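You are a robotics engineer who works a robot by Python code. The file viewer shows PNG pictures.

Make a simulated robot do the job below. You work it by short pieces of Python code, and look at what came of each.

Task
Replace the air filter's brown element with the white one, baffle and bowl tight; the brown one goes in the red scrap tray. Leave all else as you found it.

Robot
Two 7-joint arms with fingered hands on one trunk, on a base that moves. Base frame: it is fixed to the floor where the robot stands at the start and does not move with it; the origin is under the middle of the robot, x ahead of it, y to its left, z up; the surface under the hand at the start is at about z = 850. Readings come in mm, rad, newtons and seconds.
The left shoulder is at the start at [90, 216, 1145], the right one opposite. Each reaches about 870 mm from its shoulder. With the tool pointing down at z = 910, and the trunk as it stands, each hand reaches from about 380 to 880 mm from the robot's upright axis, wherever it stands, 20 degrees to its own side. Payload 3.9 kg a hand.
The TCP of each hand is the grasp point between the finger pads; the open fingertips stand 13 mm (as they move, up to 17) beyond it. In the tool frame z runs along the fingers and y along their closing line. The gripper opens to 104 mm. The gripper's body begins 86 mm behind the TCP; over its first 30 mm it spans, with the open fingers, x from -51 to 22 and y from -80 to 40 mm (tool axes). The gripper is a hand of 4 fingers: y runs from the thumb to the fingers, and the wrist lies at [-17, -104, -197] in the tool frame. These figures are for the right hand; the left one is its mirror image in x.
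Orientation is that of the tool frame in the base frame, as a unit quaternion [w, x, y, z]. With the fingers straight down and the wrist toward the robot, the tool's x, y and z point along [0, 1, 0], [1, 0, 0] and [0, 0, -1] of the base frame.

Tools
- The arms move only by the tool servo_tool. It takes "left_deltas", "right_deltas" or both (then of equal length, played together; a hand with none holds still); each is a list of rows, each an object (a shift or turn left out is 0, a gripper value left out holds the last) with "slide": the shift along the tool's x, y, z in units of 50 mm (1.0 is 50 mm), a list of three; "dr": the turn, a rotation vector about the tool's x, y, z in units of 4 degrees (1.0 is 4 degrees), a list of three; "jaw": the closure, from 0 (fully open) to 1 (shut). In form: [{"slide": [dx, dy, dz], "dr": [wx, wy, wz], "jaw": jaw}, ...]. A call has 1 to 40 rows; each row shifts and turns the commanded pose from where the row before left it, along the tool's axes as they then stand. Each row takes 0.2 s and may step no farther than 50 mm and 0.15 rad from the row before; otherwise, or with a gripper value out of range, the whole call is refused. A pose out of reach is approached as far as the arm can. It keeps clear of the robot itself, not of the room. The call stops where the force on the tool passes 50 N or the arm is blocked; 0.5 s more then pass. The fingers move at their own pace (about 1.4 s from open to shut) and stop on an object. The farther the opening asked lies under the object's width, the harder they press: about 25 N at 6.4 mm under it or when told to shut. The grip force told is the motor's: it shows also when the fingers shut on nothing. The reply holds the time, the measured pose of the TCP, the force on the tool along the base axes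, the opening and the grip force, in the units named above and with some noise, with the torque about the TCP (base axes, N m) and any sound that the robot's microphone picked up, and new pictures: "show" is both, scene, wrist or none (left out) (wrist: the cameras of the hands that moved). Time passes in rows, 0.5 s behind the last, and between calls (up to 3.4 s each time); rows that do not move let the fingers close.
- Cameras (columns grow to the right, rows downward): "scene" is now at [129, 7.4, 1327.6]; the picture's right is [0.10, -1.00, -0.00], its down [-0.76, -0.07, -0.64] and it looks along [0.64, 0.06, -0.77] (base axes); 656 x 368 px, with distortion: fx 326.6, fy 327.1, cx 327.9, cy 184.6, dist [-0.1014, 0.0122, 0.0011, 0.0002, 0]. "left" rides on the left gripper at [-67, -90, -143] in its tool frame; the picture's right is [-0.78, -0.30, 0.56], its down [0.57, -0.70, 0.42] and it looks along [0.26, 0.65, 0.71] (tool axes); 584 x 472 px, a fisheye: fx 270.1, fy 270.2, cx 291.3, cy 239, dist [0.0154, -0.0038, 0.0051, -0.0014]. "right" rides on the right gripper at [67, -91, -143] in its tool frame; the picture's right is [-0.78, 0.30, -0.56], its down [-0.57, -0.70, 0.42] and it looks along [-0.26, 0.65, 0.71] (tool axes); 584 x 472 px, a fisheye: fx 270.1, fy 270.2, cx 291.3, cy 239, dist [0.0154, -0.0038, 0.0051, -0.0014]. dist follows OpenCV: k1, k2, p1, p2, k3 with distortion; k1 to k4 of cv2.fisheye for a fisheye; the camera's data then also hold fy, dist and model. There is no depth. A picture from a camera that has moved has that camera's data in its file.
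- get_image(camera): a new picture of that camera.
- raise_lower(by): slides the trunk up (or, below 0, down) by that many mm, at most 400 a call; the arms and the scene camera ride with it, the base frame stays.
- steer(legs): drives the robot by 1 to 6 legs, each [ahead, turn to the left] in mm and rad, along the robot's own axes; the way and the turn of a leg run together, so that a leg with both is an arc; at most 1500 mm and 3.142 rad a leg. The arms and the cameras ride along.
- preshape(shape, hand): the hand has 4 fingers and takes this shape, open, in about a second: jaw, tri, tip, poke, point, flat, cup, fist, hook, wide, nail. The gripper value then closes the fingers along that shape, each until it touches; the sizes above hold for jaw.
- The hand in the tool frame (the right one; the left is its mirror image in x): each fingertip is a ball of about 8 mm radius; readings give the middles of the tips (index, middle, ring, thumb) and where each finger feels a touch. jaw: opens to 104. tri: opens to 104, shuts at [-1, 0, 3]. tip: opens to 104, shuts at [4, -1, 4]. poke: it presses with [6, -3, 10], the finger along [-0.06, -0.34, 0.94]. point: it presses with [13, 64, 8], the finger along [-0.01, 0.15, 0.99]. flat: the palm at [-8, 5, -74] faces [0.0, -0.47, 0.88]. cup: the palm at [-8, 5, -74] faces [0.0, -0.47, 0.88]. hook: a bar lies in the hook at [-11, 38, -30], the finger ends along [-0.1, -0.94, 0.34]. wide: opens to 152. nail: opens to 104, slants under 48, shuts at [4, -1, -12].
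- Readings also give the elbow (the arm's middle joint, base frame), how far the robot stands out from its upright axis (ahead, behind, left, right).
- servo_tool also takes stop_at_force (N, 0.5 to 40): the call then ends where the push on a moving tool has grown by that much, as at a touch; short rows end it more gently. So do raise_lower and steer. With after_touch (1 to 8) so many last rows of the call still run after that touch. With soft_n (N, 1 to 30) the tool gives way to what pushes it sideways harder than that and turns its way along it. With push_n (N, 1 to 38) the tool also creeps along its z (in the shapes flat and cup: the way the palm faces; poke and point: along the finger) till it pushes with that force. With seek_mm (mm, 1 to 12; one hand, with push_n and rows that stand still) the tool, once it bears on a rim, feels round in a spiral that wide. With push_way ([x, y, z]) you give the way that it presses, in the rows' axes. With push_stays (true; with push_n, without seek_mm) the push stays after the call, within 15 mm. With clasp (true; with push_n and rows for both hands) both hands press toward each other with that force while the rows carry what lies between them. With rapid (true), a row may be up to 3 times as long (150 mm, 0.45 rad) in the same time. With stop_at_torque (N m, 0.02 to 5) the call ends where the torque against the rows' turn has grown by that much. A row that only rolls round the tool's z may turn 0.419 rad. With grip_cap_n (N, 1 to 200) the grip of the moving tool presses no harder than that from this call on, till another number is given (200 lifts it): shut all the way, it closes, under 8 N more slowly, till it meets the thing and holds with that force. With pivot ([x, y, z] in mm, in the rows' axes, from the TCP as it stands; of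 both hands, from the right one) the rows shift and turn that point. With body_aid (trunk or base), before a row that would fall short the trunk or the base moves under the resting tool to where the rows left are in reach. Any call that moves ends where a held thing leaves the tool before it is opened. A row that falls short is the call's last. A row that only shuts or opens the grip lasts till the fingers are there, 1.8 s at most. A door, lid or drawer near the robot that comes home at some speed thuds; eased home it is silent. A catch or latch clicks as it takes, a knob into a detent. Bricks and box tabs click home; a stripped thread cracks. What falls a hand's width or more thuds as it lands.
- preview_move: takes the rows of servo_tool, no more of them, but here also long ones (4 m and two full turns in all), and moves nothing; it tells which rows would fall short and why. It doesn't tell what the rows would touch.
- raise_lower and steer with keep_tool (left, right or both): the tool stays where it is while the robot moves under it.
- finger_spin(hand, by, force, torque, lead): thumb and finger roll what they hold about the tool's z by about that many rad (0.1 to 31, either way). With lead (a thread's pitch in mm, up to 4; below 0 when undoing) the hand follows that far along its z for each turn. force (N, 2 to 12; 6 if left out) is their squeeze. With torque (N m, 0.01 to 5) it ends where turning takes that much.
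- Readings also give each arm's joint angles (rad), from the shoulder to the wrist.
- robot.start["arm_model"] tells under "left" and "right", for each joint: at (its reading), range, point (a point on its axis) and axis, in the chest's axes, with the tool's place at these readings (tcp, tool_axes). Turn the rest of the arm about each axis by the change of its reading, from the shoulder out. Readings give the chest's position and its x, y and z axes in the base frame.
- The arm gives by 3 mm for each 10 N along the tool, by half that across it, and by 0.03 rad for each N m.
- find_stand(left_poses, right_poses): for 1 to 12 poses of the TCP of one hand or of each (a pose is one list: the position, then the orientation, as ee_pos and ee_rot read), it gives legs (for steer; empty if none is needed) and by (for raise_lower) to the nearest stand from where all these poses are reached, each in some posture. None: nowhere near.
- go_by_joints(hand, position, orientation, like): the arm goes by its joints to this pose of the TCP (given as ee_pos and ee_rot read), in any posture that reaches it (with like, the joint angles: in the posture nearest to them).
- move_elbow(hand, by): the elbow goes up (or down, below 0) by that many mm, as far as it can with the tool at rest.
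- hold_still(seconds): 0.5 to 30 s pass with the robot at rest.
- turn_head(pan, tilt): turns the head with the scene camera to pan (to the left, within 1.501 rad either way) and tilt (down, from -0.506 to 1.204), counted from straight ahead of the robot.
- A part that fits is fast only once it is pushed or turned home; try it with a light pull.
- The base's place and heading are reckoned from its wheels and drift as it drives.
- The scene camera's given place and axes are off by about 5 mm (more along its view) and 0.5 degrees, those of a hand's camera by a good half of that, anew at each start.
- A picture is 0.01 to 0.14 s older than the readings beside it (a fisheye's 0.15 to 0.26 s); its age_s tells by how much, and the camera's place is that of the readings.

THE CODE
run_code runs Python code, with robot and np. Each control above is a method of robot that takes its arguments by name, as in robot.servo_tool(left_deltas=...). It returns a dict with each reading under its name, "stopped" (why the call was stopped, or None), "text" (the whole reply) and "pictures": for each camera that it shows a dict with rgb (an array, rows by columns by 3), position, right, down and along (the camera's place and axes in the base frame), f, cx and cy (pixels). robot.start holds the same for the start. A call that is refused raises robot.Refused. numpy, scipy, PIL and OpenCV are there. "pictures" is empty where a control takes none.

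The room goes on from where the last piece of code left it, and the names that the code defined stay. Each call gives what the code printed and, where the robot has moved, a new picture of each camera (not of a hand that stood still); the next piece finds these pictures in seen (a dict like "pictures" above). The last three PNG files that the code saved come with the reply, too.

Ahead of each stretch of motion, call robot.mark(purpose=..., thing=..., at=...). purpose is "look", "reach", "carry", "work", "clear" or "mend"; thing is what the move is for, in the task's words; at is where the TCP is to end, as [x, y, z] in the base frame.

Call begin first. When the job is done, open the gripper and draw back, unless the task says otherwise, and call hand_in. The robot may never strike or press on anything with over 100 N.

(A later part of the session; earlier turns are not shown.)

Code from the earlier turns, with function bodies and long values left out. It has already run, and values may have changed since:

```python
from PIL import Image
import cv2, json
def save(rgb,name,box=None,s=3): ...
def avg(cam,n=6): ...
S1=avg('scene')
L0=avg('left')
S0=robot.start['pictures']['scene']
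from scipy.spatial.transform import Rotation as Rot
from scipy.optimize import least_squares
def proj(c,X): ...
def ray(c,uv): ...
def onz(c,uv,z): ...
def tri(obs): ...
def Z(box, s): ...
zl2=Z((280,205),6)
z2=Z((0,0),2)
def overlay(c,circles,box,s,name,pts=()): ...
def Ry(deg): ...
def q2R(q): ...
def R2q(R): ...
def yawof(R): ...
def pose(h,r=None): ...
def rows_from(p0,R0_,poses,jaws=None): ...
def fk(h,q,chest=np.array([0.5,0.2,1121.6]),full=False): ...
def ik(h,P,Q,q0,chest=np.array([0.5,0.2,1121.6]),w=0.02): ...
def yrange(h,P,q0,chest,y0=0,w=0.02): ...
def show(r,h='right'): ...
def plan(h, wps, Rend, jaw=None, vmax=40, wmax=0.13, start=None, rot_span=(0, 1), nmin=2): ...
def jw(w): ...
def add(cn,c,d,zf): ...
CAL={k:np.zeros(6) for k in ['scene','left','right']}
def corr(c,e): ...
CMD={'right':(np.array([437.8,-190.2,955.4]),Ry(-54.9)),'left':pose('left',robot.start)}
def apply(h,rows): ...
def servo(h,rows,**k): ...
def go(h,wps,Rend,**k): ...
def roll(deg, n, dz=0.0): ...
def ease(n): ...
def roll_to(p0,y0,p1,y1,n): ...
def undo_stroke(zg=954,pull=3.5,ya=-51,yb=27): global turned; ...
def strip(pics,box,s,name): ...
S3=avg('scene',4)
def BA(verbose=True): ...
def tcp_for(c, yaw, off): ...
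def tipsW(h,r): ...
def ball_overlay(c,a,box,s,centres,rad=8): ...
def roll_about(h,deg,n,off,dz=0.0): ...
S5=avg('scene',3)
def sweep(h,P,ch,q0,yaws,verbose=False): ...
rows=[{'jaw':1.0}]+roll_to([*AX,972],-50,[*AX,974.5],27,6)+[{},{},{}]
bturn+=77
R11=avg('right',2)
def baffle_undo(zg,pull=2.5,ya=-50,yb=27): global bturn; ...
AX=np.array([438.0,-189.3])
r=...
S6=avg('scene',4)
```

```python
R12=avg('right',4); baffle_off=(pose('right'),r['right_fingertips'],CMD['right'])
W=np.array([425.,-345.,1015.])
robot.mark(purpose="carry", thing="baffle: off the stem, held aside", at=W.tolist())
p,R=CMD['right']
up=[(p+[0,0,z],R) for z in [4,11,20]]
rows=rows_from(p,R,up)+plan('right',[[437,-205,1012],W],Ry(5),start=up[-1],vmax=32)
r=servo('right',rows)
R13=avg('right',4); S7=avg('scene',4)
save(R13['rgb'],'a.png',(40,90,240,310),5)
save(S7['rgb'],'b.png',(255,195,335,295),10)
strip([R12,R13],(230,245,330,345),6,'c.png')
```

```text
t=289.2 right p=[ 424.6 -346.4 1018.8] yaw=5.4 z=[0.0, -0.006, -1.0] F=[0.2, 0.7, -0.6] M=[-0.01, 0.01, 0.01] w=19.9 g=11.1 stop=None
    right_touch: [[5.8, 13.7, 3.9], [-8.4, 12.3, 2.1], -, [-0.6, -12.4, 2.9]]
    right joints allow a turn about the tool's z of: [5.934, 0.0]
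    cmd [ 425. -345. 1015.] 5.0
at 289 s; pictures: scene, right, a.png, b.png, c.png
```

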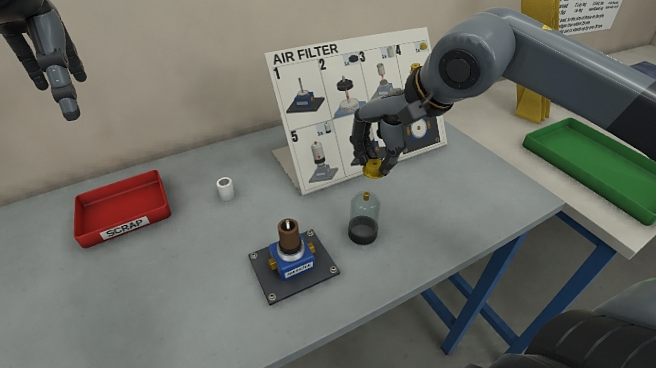

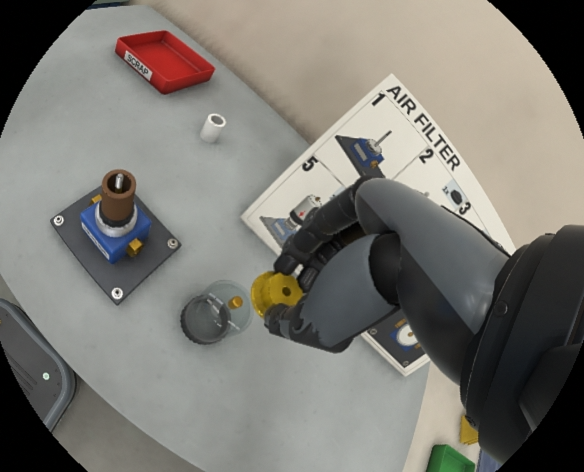

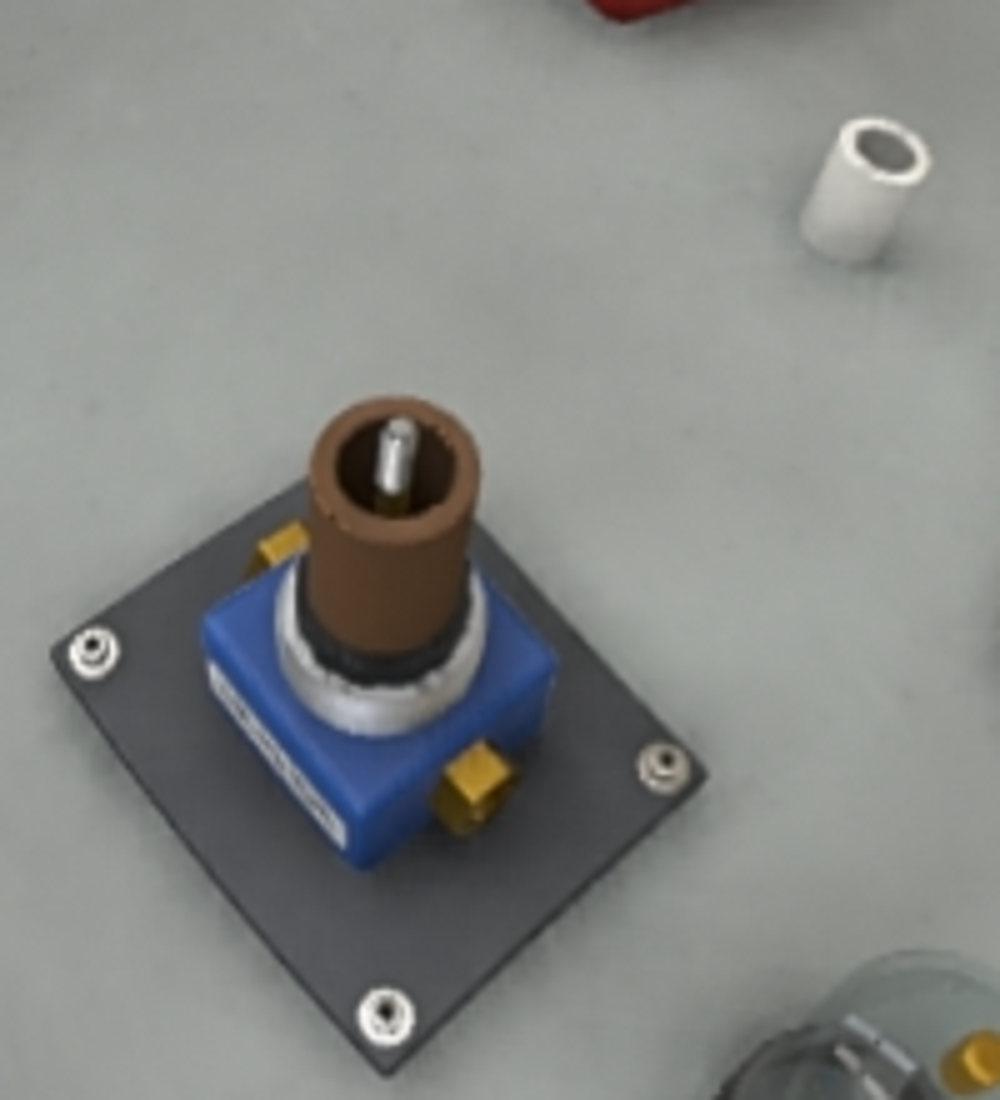

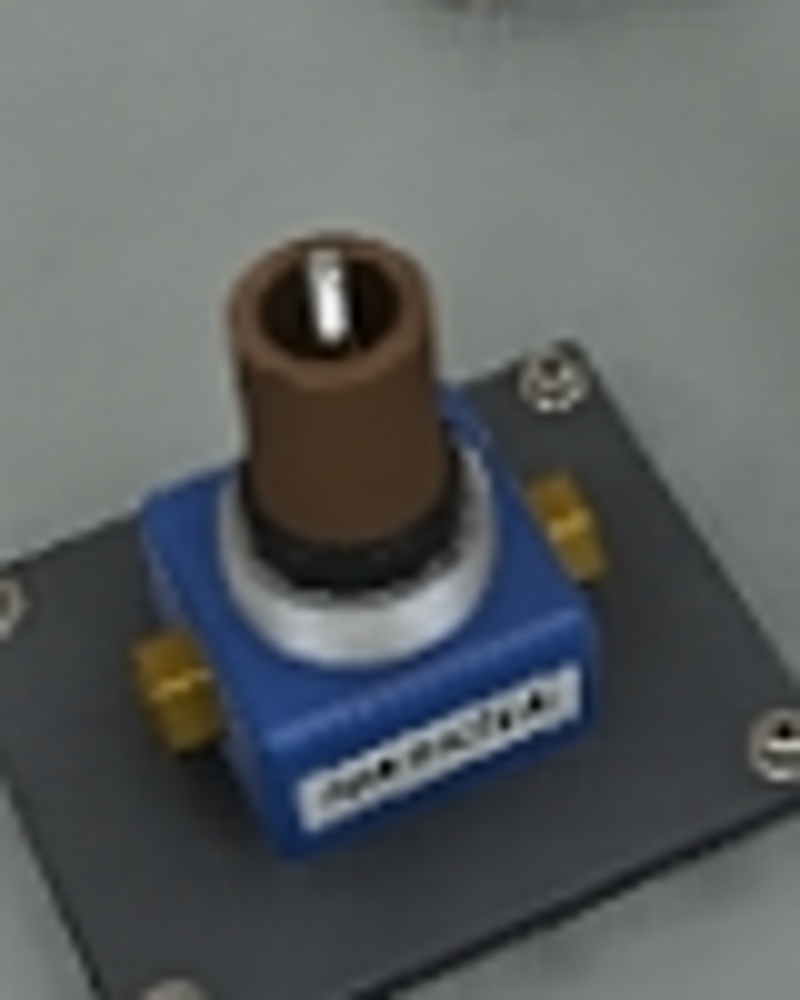

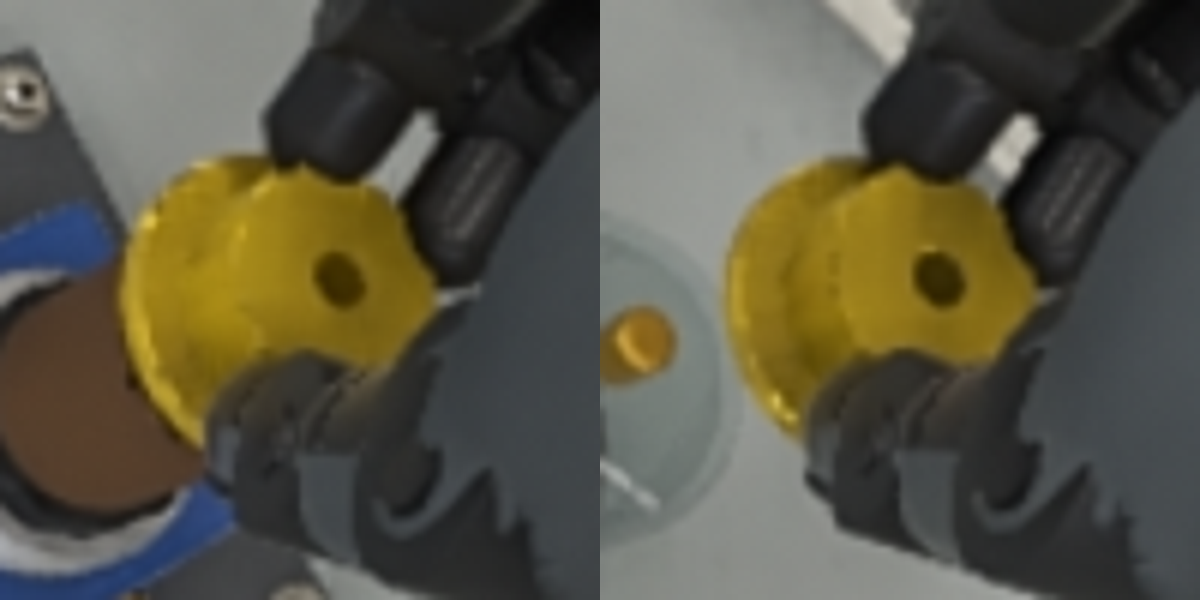

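```python
add('right',R13,dict(FL=(93,652),FR=(386,1017),BR=(663,768),white=(885,152),stem=(400,428),btop=(395,470)),Z((40,90),5))
add('scene',S7,dict(BR=(552,385),stem=(326,262),btop=(330,310)),Z((255,195),10))
X=BA()
Lc=corr(L0,CAL['left'])
tray=np.array([onz(Lc,zl2(*uv),880) for uv in [(85,362),(488,97),(675,415),(188,685)]]); print(tray, tray.mean(0))
print(tri([(Lc,zl2(675,415)),(corr(S1,CAL['scene']),z2(341,421)),(corr(S0,CAL['scene']),(375,122))]))
CMD['left']=pose('left'); print(CMD['left'][0])
p,R=CMD['left']
ps=[([438,-188,1010],Ry(-30)),([438,-188,946],Ry(-30)),([438,-188,1010],Ry(-30)),([745,30,950],Ry(-25)),([745,30,884],Ry(-25)),([745,30,930],Ry(-25)),([676,-159,930],Ry(-30)),([676,-159,880],Ry(-30)),([676,-159,950],Ry(-30)),([438,-188,1010],Ry(-30))]
print(robot.preview_move(left_deltas=rows_from(p,R,ps))['text'])
for P_,Q in ps[3:8]:
    print(P_,ik('left',np.array(P_),Q,r['left_joint angles'],np.array(r['chest position'])))
```

```text
BL [ 489.56 -137.15  859.64] [0.66 0.62 2.06]
BR [ 477.53 -248.81  858.65] [0.65 0.61 2.03]
FL [ 398.58 -127.28  858.52] [0.61 0.61 1.94]
FR [ 386.2  -238.59  858.81] [0.62 0.59 1.97]
btop [ 437.48 -188.12  954.77] [0.89 0.74 2.09]
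drain [ 438.07 -187.71  998.63] [0.57 0.57 1.79]
hole [ 438.1  -187.83  970.67] [0.54 0.53 1.77]
stem [ 437.38 -188.01  966.55] [0.89 0.74 2.05]
white [ 676.14 -159.19  889.65] [1.2  0.79 2.25]
scene [ 1.68 -0.65  0.4 ] [ 0.2  -0.29  0.05]
left [-0.52 -0.81  4.31] [-0.11 -0.16  0.07]
right [-0.01 -1.66 -0.01] [-0.21  0.34 -0.05]
rms px 0.20661543938994142
plate centre [ 437.97 -187.96  858.91]
[[826.73 129.93 880.  ]
 [819.19 -41.88 880.  ]
 [685.05 -36.3  880.  ]
 [696.18 138.12 880.  ]] [756.79  47.47 880.  ]
(array([686. , -37.7, 877.3]), [array([ 0.8, -0.3]), array([-1.5, -1.8]), array([-0.3,  2. ])])
[ 577.    11.5 1182.6]
left hand would fall short: row 4, 5, 6 (row 4: joint 7 at its end (1 is at the shoulder); short by 9.0 mm and 0.0 rad; another posture of the arm reaches the last pose; with body_aid the robot looks for a place from which the rows are in reach)
left fingertips at the last pose, as now bent (base frame): [[484.0, -229.0, 1008.0], [496.0, -209.0, 1007.0], [508.0, -188.0, 1011.0], [386.0, -159.0, 1010.0]]
[745, 30, 950] (array([ 1.52,  0.65, -1.32,  0.88, -1.61,  0.91, -2.97]), np.float64(1.0524564171671722), np.float64(0.04201765288377386))
[745, 30, 884] (array([ 1.45,  0.61, -1.38,  0.86, -1.62,  0.8 , -2.97]), np.float64(0.9574442363659227), np.float64(0.03809846178220977))
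[745, 30, 930] (array([ 1.5 ,  0.64, -1.34,  0.88, -1.61,  0.88, -2.97]), np.float64(0.9867143666298295), np.float64(0.0394684627249949))
[676, -159, 930] (array([ 1.48,  0.22, -1.01,  0.77, -2.03,  1.06, -2.83]), np.float64(0.04431472798886475), np.float64(0.000724067847038219))
[676, -159, 880] (array([ 1.42,  0.19, -1.04,  0.75, -2.06,  0.98, -2.83]), np.float64(0.04820558730753322), np.float64(0.0007344890117004677))
at 289 s; pictures: scene
```

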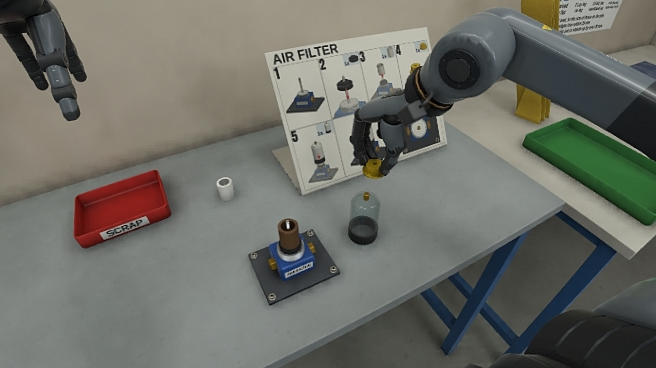

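```python
YL=-20
AXL=np.array([438.0,-188.3])
p,R=CMD['left']
ps=[([438,-188,1010],Ry(YL)),([438,-188,946],Ry(YL)),([438,-188,1010],Ry(YL)),([752,45,950],Ry(-3)),([752,45,884],Ry(-3)),([752,45,930],Ry(-3)),([676,-159,930],Ry(YL)),([676,-159,880],Ry(YL)),([676,-159,950],Ry(YL)),([438,-188,1010],Ry(YL))]
t=robot.preview_move(left_deltas=rows_from(p,R,ps))['text']; print(t)
if t.startswith('every'):
    robot.mark(purpose="reach", thing="brown element", at=[*AXL,946])
    show(robot.preshape(shape='tri',hand='left'),'left')
    r=servo('left',go('left',[[470,-150,1060],[*AXL,990]],Ry(YL),jaw=jw(54))+[{}])
    print(r['left_fingertips'],r['left_joint angles'])
    L1=avg('left',3)
    c=corr(L1,CAL['left']); box=(250,215,470,410); h=X['btop']
    a=overlay(c,[(*h,16),(*h,11)],box,5,None,pts=[X[k] for k in ['FL','BL','BR','FR','stem']])
    T=tipsW('left',r); Image.fromarray(ball_overlay(c,a,box,5,[T[0],T[1],T[3]])).save('a.png')
```

```text
every row is in reach
left fingertips at the last pose, as now bent (base frame): [[490.0, -220.0, 1008.0], [499.0, -199.0, 1007.0], [507.0, -177.0, 1011.0], [382.0, -168.0, 1010.0]]
t=290.1 left p=[ 576.7   11.1 1182.8] yaw=0.0 z=[0.0, 0.0, -1.0] F=[-0.4, 0.2, 1.1] M=[0.01, 0.02, -0.01] w=103.9 g=0.1 stop=None
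    right_touch: [[5.8, 14.0, 4.0], [-7.9, 12.0, 2.4], -, [0.2, -12.0, 2.8]]
t=292.8 left p=[ 440.  -185.3  991.5] yaw=-20.0 z=[0.0, 0.003, -1.0] F=[0.1, 0.3, -1.7] M=[-0.03, -0.01, -0.04] w=53.3 g=0.1 stop=None
    right_touch: [[6.3, 13.8, 3.4], [-8.0, 12.0, 2.7], -, [-0.3, -12.2, 2.2]]
    left joints allow a turn about the tool's z of: [0.873, -0.873]
    cmd [ 438.  -188.3  990. ] -20.0
[[-10.1, 35.2, 4.3], [11.1, 35.2, 3.9], [28.5, -7.7, -52.8], [-0.2, -36.1, 1.7]] [1.618, 0.38, -1.114, 1.656, -2.098, 1.511, -1.918]
at 293 s; pictures: scene, left, a.png
```

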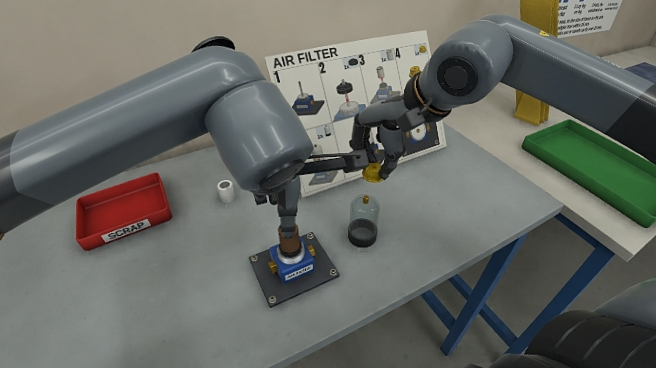

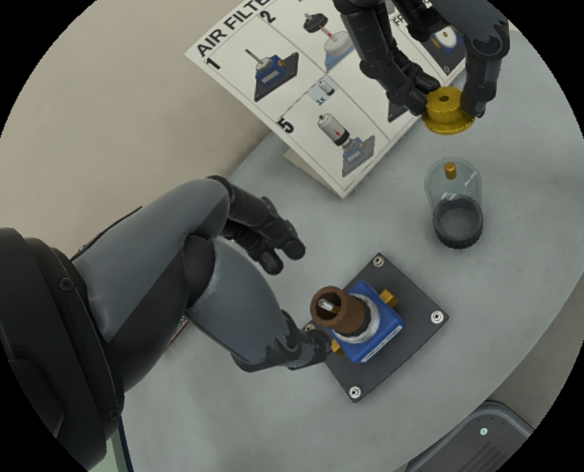

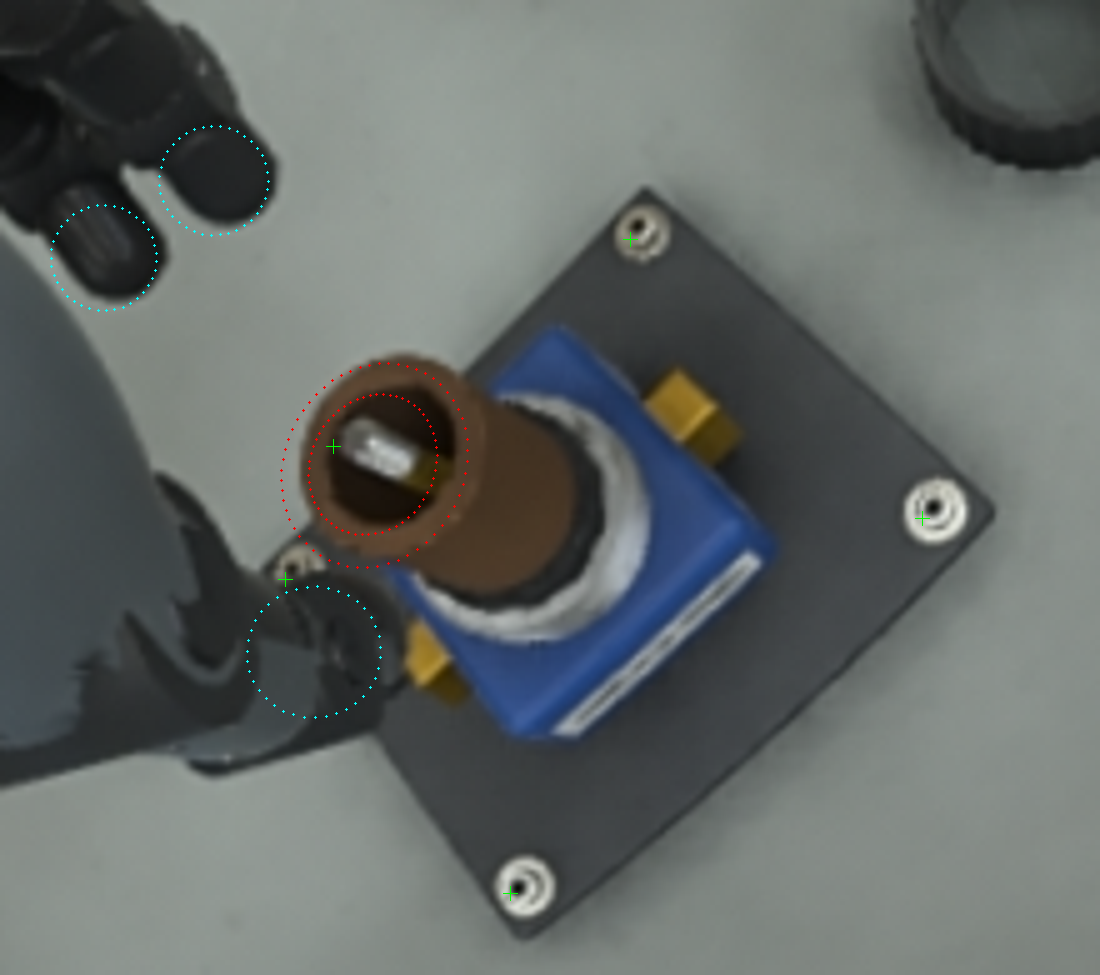

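```python
add('left',L1,dict(FL=(525,886),FR=(935,511),BR=(642,233),stem=(358,433),btop=(392,455)),Z((250,215),5))
X=BA()
CMD['left']=(np.array([439.6,-186.0,991.0]),Ry(YL))
AXL=np.array([437.9,-188.5])
r=servo('left',go('left',[[*AXL,975],[*AXL,946]],Ry(YL),vmax=14)+[{}])
```

```text
BL [ 489.52 -137.18  858.39] [0.65 0.61 1.89]
BR [ 477.56 -249.06  857.45] [0.65 0.6  1.85]
FL [ 398.36 -127.37  857.34] [0.59 0.59 1.77]
FR [ 386.03 -238.84  857.61] [0.6  0.57 1.81]
btop [ 437.19 -188.38  953.91] [0.84 0.64 1.95]
drain [ 437.9  -187.82  997.72] [0.56 0.57 1.67]
hole [ 437.96 -187.98  969.69] [0.54 0.52 1.64]
stem [ 436.96 -188.79  966.04] [0.85 0.64 1.92]
white [ 676.88 -159.11  888.12] [1.1  0.78 2.03]
scene [ 2.33 -0.12  0.4 ] [ 0.18 -0.34  0.03]
left [-2.52  0.26  4.32] [-0.14 -0.13 -0.05]
right [-0.34 -1.03  0.44] [-0.19  0.32 -0.07]
rms px 0.20913554894212896
plate centre [ 437.87 -188.11  857.7 ]
t=294.3 left p=[ 437.6 -192.5  945.4] yaw=-20.0 z=[-0.001, 0.004, -1.0] F=[-0.5, 0.2, 0.2] M=[0.01, 0.02, 0.01] w=53.3 g=0.1 stop=None
    right_touch: [[6.7, 14.0, 3.9], [-7.8, 12.0, 3.3], -, [-0.2, -12.3, 3.1]]
    left joints allow a turn about the tool's z of: [0.873, -1.047]
    cmd [ 437.9 -188.5  946. ] -20.0
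at 294 s; pictures: scene, left
```

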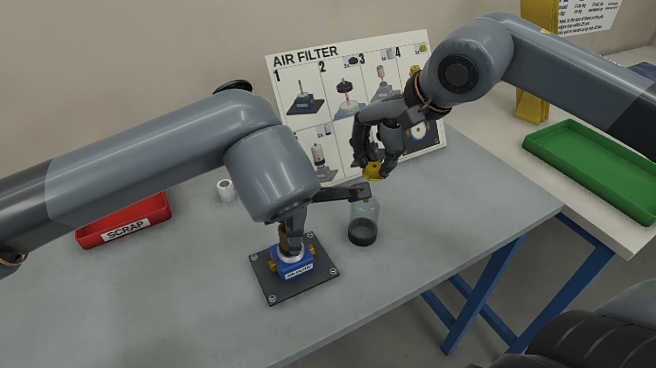

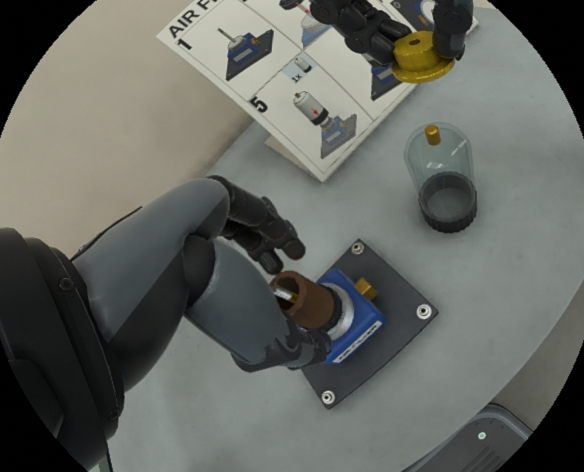

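```python
from scipy import ndimage as ndi
def find_screw(c,cam,P,s=6,rad=9):
    uv=proj(corr(c,CAL[cam]),P)[0]
    x0,y0=int(round(uv[0]))-14,int(round(uv[1]))-14
    if x0<0 or y0<0 or x0+29>c['rgb'].shape[1] or y0+29>c['rgb'].shape[0]: return None
    g=cv2.resize(c['rgb'][y0:y0+29,x0:x0+29].astype(np.float32).mean(2),None,fx=s,fy=s,interpolation=cv2.INTER_CUBIC)
    # ring template: the washer (r 5.7) against the dark plate
    cc=corr(c,CAL[cam]); t=np.linspace(0,2*np.pi,32,endpoint=False)
    ring=lambda r_: proj(cc,np.array(P)+np.stack([r_*np.cos(t),r_*np.sin(t),0*t],1))-uv
    a,b=ring(4.7),ring(7.0); best=None
    for dy in np.arange(-5,5.01,1/6):
        for dx in np.arange(-5,5.01,1/6):
            q=uv+[dx,dy]-[x0,y0]
            va=ndi.map_coordinates(g,((q+a+0.5)*s-0.5)[:,::-1].T,order=1,mode='nearest'); vb=ndi.map_coordinates(g,((q+b+0.5)*s-0.5)[:,::-1].T,order=1,mode='nearest')
            sc=np.mean(np.clip(va-vb,-40,70))
            if best is None or sc>best[0]: best=(sc,uv+[dx,dy])
    return best
def handfix(c,cam,names=('FL','FR','BL','BR'),minsc=28,extra=()):
    obs=[]
    for n in names:
        b=find_screw(c,cam,X[n])
        if b is not None and b[0]>minsc: obs.append((X[n],b[1])); 
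        print('  ',n,None if b is None else (round(float(b[0])),b[1]))
    obs+=list(extra)
    c0=corr(c,CAL[cam])
    def cam_of(x):
        d=dict(c0); Rr=Rot.from_rotvec(x[3:]*0.002).as_matrix(); d['position']=c0['position']+x[:3]*1.5
        for k in ['right','down','along']: d[k]=Rr@c0[k]
        return d
    s=least_squares(lambda x: np.r_[np.concatenate([(proj(cam_of(x),P)[0]-uv)/0.3 for P,uv in obs]),x],np.zeros(6))
    print('   cam shift',s.x[:3]*1.5,'rot',s.x[3:]*2,'mrad; res',s.fun[:2*len(obs)]*0.3)
    return cam_of(s.x),c0
def tool_from_cam(cfix,c0,p,R):
    B0=np.stack([c0['right'],c0['down'],c0['along']],1); B1=np.stack([cfix['right'],cfix['down'],cfix['along']],1); D=B1@B0.T
    return cfix['position']+D@(p-c0['position']),D@R
L2=avg('left',3)
cf,c0=handfix(L2,'left',('FL','FR','BR'))
print(L2['position'],tool_from_cam(cf,c0,*pose('left'))[0])
Rw=avg('right',3); save(Rw['rgb'],'a.png',(40,90,240,310),5)
```

```text
FL (70, array([327.57, 396.53]))
   FR (70, array([423.37, 310.68]))
   BR (43, array([357.35, 248.05]))
   cam shift [-0.61 -0.94 -0.3 ] rot [-0.99 -0.17  0.49] mrad; res [ 0.22  0.01 -0.05  0.14 -0.14 -0.18]
[ 328.6 -223.8 1088.7] [ 437.02 -193.51  945.07]
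at 294 s; pictures: a.png
```

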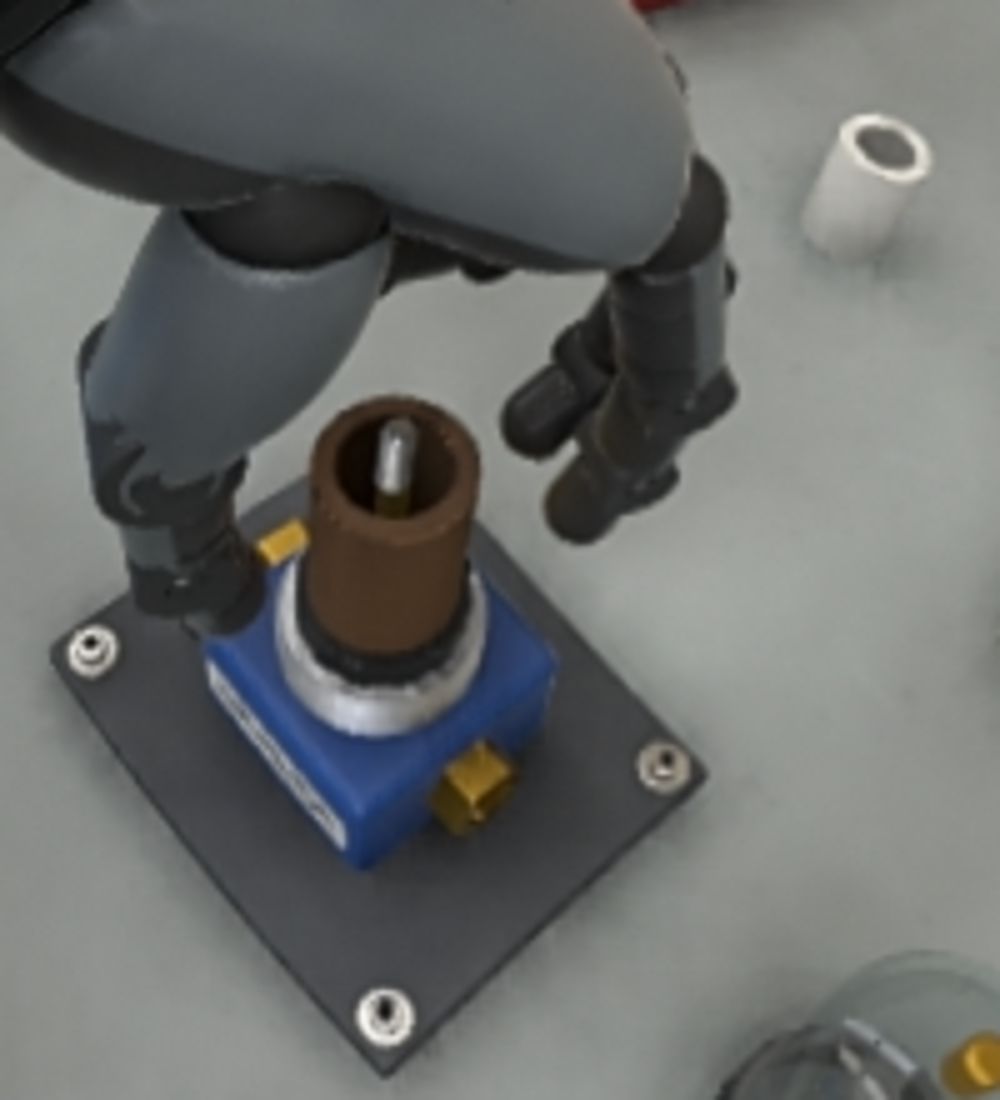

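```python
CMD['left']=(np.array([437.6,-192.2,945.6]),Ry(YL))
r=servo('left',go('left',[[437.8,-188.8,946]],Ry(YL),jaw=jw(42))+[{'jaw':1.0},{},{},{}],grip_cap_n=12)
print(r['left_fingertips'])
L3=avg('left',3); brown_grip=pose('left')
cf,c0=handfix(L3,'left',('FL','FR','BR')); print(tool_from_cam(cf,c0,*pose('left'))[0])
Rw1=avg('right',3); save(Rw1['rgb'],'a.png',(40,90,240,310),5); save(L3['rgb'],'b.png',(240,215,450,420),5)
```

```text
t=296.9 left p=[ 438.9 -188.1  946.4] yaw=-20.1 z=[-0.001, 0.002, -1.0] F=[0.7, -0.3, 0.1] M=[-0.01, -0.01, 0.0] w=22.8 g=9.5 stop=None
    left_mean force: [0.16, -0.3, -0.26]
    left_touch: [[-6.4, 14.5, 4.1], [7.7, 13.6, 3.1], -, [0.5, -14.6, 2.8]]
    right_mean force: [-0.23, 0.04, 0.12]
    right_touch: [[6.2, 14.5, 3.6], [-8.3, 12.3, 3.3], -, [0.0, -12.2, 3.3]]
    left joints allow a turn about the tool's z of: [0.873, -1.222]
    cmd [ 437.8 -188.8  946. ] -20.0
[[-9.7, 20.2, 4.1], [11.3, 18.4, 2.8], [30.0, -7.2, -60.8], [0.4, -22.0, 3.0]]
   FL (70, array([331.21, 393.43]))
   FR (70, array([426.87, 306.6 ]))
   BR (46, array([360.24, 244.36]))
   cam shift [-1.32 -1.29 -0.71] rot [-0.64  0.55 -0.2 ] mrad; res [ 0.05 -0.03  0.03  0.05 -0.01 -0.03]
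[ 437.5  -189.5   945.61]
at 297 s; pictures: scene, left, a.png, b.png
```

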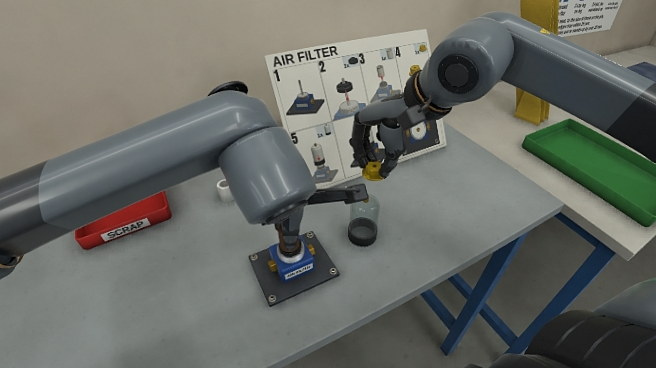

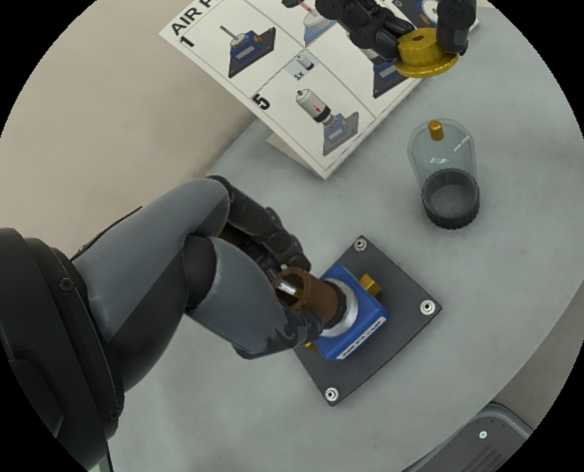

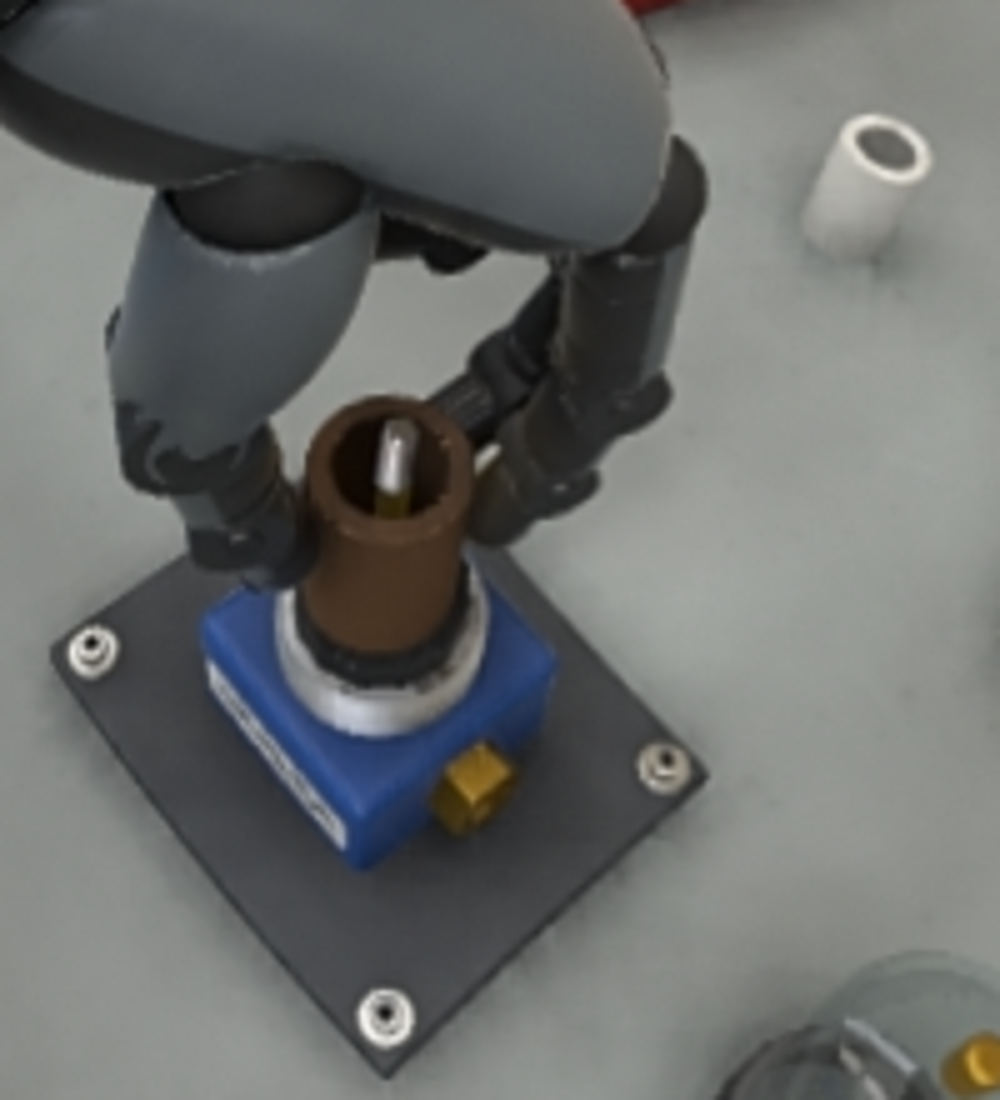

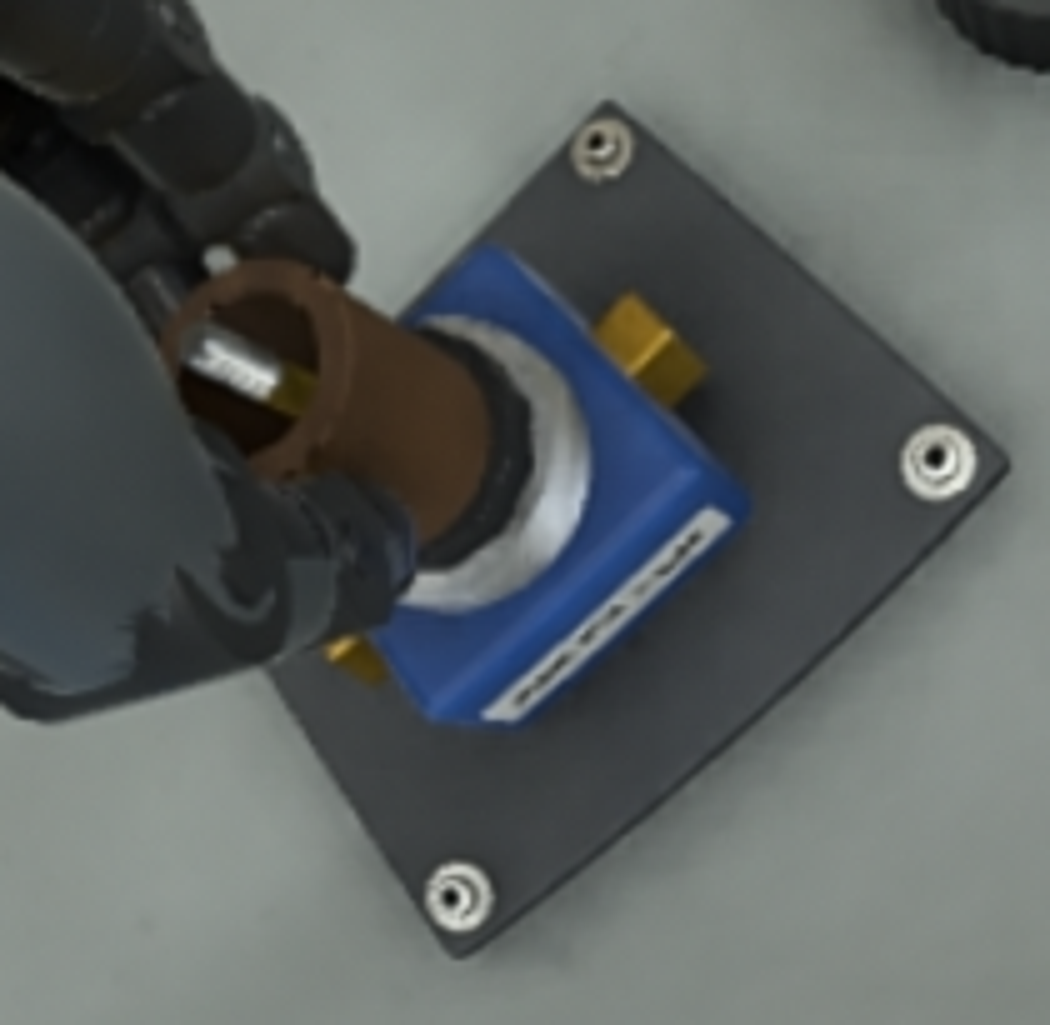

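```python
TR=np.array([752.,45.])
robot.mark(purpose="carry", thing="brown element: to the red scrap tray", at=[*TR,884])
r=servo('left',go('left',[[437.8,-188.8,1012]],Ry(YL),vmax=14))
Rw2=avg('right',3); L4=avg('left',3)
save(Rw2['rgb'],'a.png',(40,90,240,310),5); save(L4['rgb'],'b.png',(240,215,450,420),5)
```

```text
t=298.6 left p=[ 437.3 -186.6 1012.7] yaw=-20.0 z=[0.002, 0.001, -1.0] F=[0.8, 0.4, -0.9] M=[0.0, 0.0, 0.01] w=23.9 g=11.9 stop=None
    left_touch: [[-5.6, 14.6, 3.4], [7.3, 13.0, 2.9], -, [1.5, -14.2, 2.6]]
    right_touch: [[5.7, 13.8, 3.5], [-7.4, 11.6, 4.3], -, [-0.4, -11.7, 2.7]]
    left joints allow a turn about the tool's z of: [0.873, -1.396]
    cmd [ 437.8 -188.8 1012. ] -20.0
at 299 s; pictures: scene, left, a.png, b.png
```

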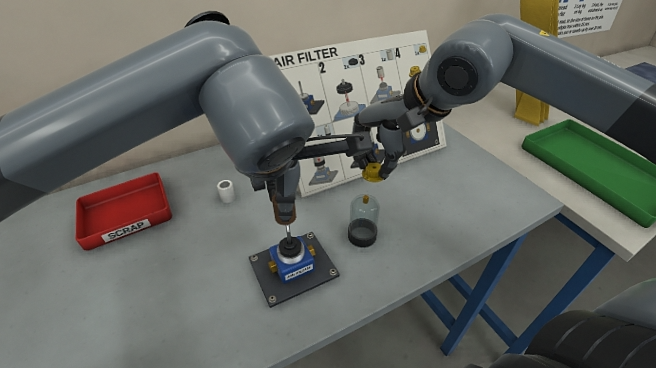

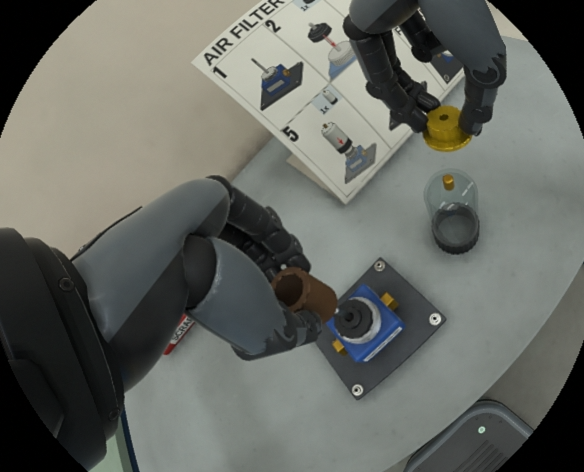

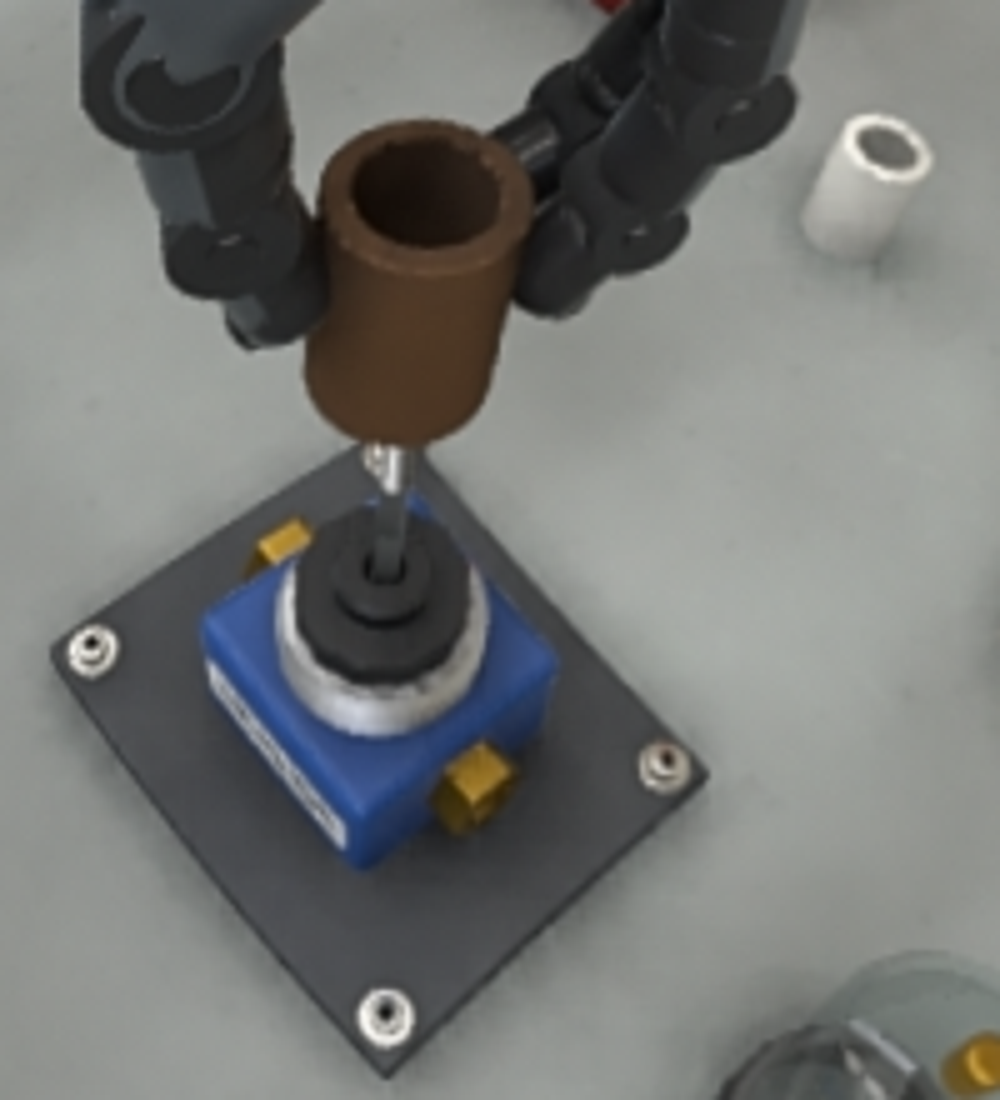

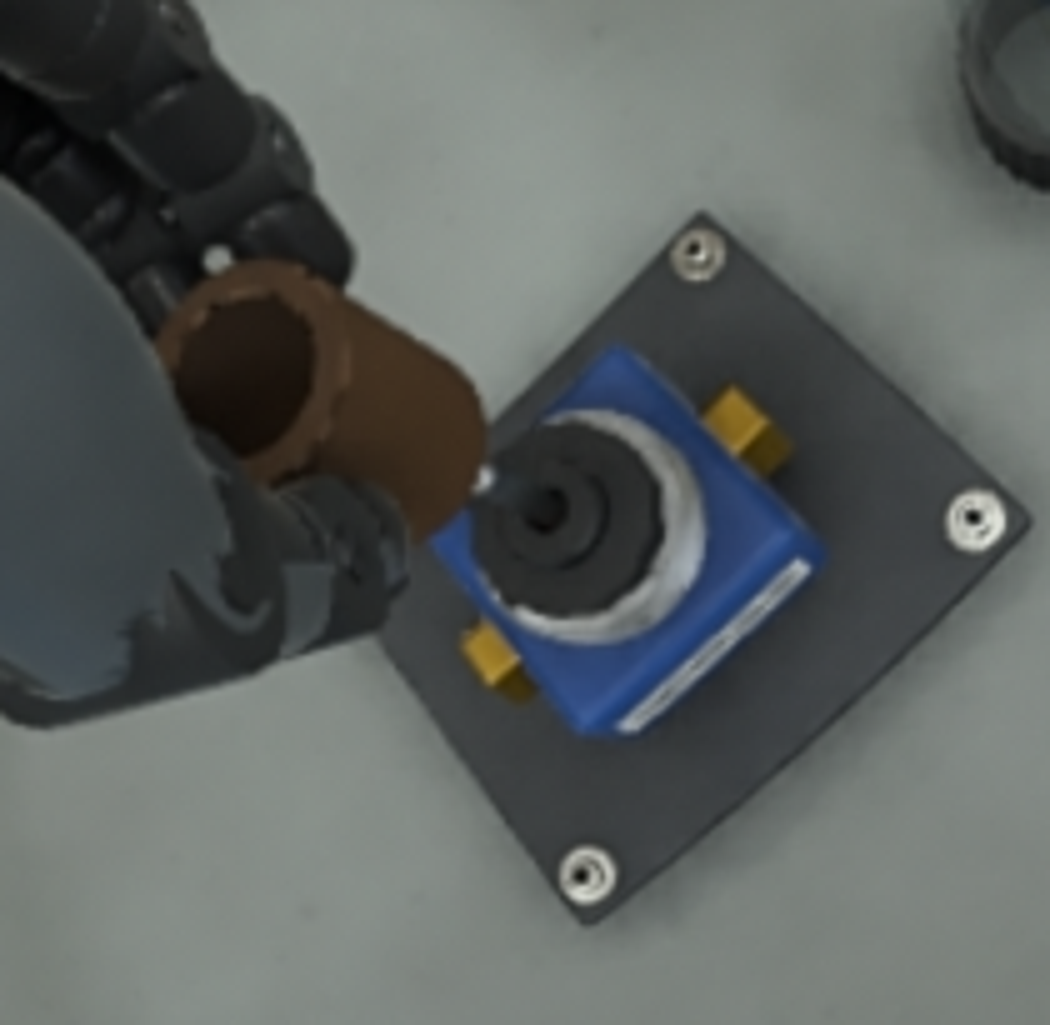

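```python
rows=go('left',[[600,-60,1000],[735,35,945],[*TR,898]],Ry(-3),vmax=40)
r=servo('left',rows)
r=servo('left',[{'slide':[0,0,3/50]}]*8,stop_at_force=2.5)
L5=avg('left',2)
```

```text
t=302.4 left p=[748.9  43.3 897.4] yaw=-2.8 z=[-0.001, -0.001, -1.0] F=[0.5, 0.0, 0.0] M=[0.0, -0.01, -0.01] w=23.3 g=11.6 stop=None
    left_touch: [[-5.5, 15.1, 3.8], [8.0, 13.5, 3.0], -, [-0.4, -14.9, 3.1]]
    right_touch: [[5.9, 13.5, 3.5], [-9.1, 10.9, 3.3], -, [-0.8, -12.4, 3.0]]
    left joints allow a turn about the tool's z of: [0.175, -0.873]
    cmd [752.  45. 898.] -3.0
t=304.2 left p=[750.8  45.4 884.1] yaw=-2.8 z=[0.0, 0.0, -1.0] F=[0.2, 0.3, 0.8] M=[0.01, -0.01, -0.02] w=23.2 g=11.6 stop=stopped in row 7 (left hand): the force on the tool changed by as much as was asked; the commanded pose now lies on the row's line, as far along as the tool got
    left_touch: [[-6.2, 15.1, 4.5], [7.6, 12.7, 4.0], -, [0.6, -15.1, 3.1]]
    right_touch: [[5.8, 13.1, 3.2], [-7.3, 10.7, 3.7], -, [0.3, -13.1, 3.0]]
    left joints allow a turn about the tool's z of: [0.175, -0.873]
    stopped in row 7 (left hand): the force on the tool changed by as much as was asked; the commanded pose now lies on the row's line, as far along as the tool got
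    cmd [750.8  45.4 884.1] -2.8
at 304 s; pictures: scene, left
```

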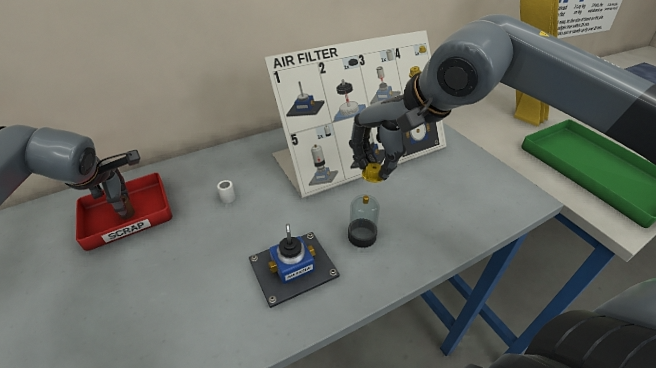

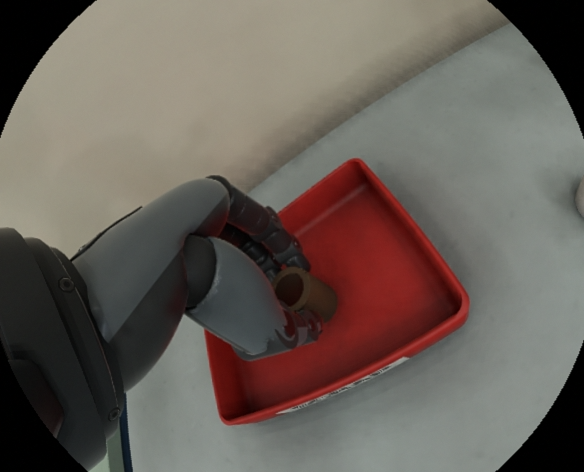

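```python
robot.mark(purpose="clear", thing="brown element, left in the scrap tray", at=[750,45,925])
r=servo('left',[{'jaw':jw(54)}])
WE=np.array([676.6,-159.4])
robot.mark(purpose="reach", thing="white element", at=[*WE,881])
rows=go('left',[[750.5,44,918],[738,5,938],[690,-125,938],[*WE,918]],Ry(YL),vmax=36,rot_span=(0.15,0.95))+[{}]
r=servo('left',rows)
L6=avg('left',3)
c=corr(L6,CAL['left']); box=(250,215,400,365); h=X['white']
a=overlay(c,[(*h,16),(*h,11),(h[0],h[1],h[2]-40,16)],box,7,None)
T=tipsW('left',r); Image.fromarray(ball_overlay(c,a,box,7,[T[0],T[1],T[3]])).save('a.png')
```

```text
t=305.7 left p=[751.2  45.5 883.3] yaw=-2.8 z=[0.0, 0.0, -1.0] F=[-0.2, -0.4, 0.6] M=[-0.02, 0.01, 0.0] w=53.0 g=0.1 stop=None
    left_mean force: [-0.06, -0.01, 0.27]
    right_mean force: [-0.07, 0.01, -0.27]
    right_touch: [[5.4, 12.9, 3.1], [-7.4, 11.3, 3.1], -, [-0.4, -13.1, 3.0]]
    left joints allow a turn about the tool's z of: [0.175, -0.873]
    cmd [750.8  45.4 884.1] -2.8
t=308.3 left p=[ 675.4 -160.2  918.1] yaw=-20.4 z=[0.003, 0.002, -1.0] F=[-0.2, 0.8, 0.6] M=[0.01, -0.04, 0.01] w=53.4 g=0.0 stop=None
    right_touch: [[5.1, 13.1, 2.5], [-8.3, 10.5, 3.0], -, [0.0, -13.7, 2.7]]
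    left joints allow a turn about the tool's z of: [0.175, -0.698]
    cmd [ 676.6 -159.4  918. ] -20.0
at 308 s; pictures: scene, left, a.png
```

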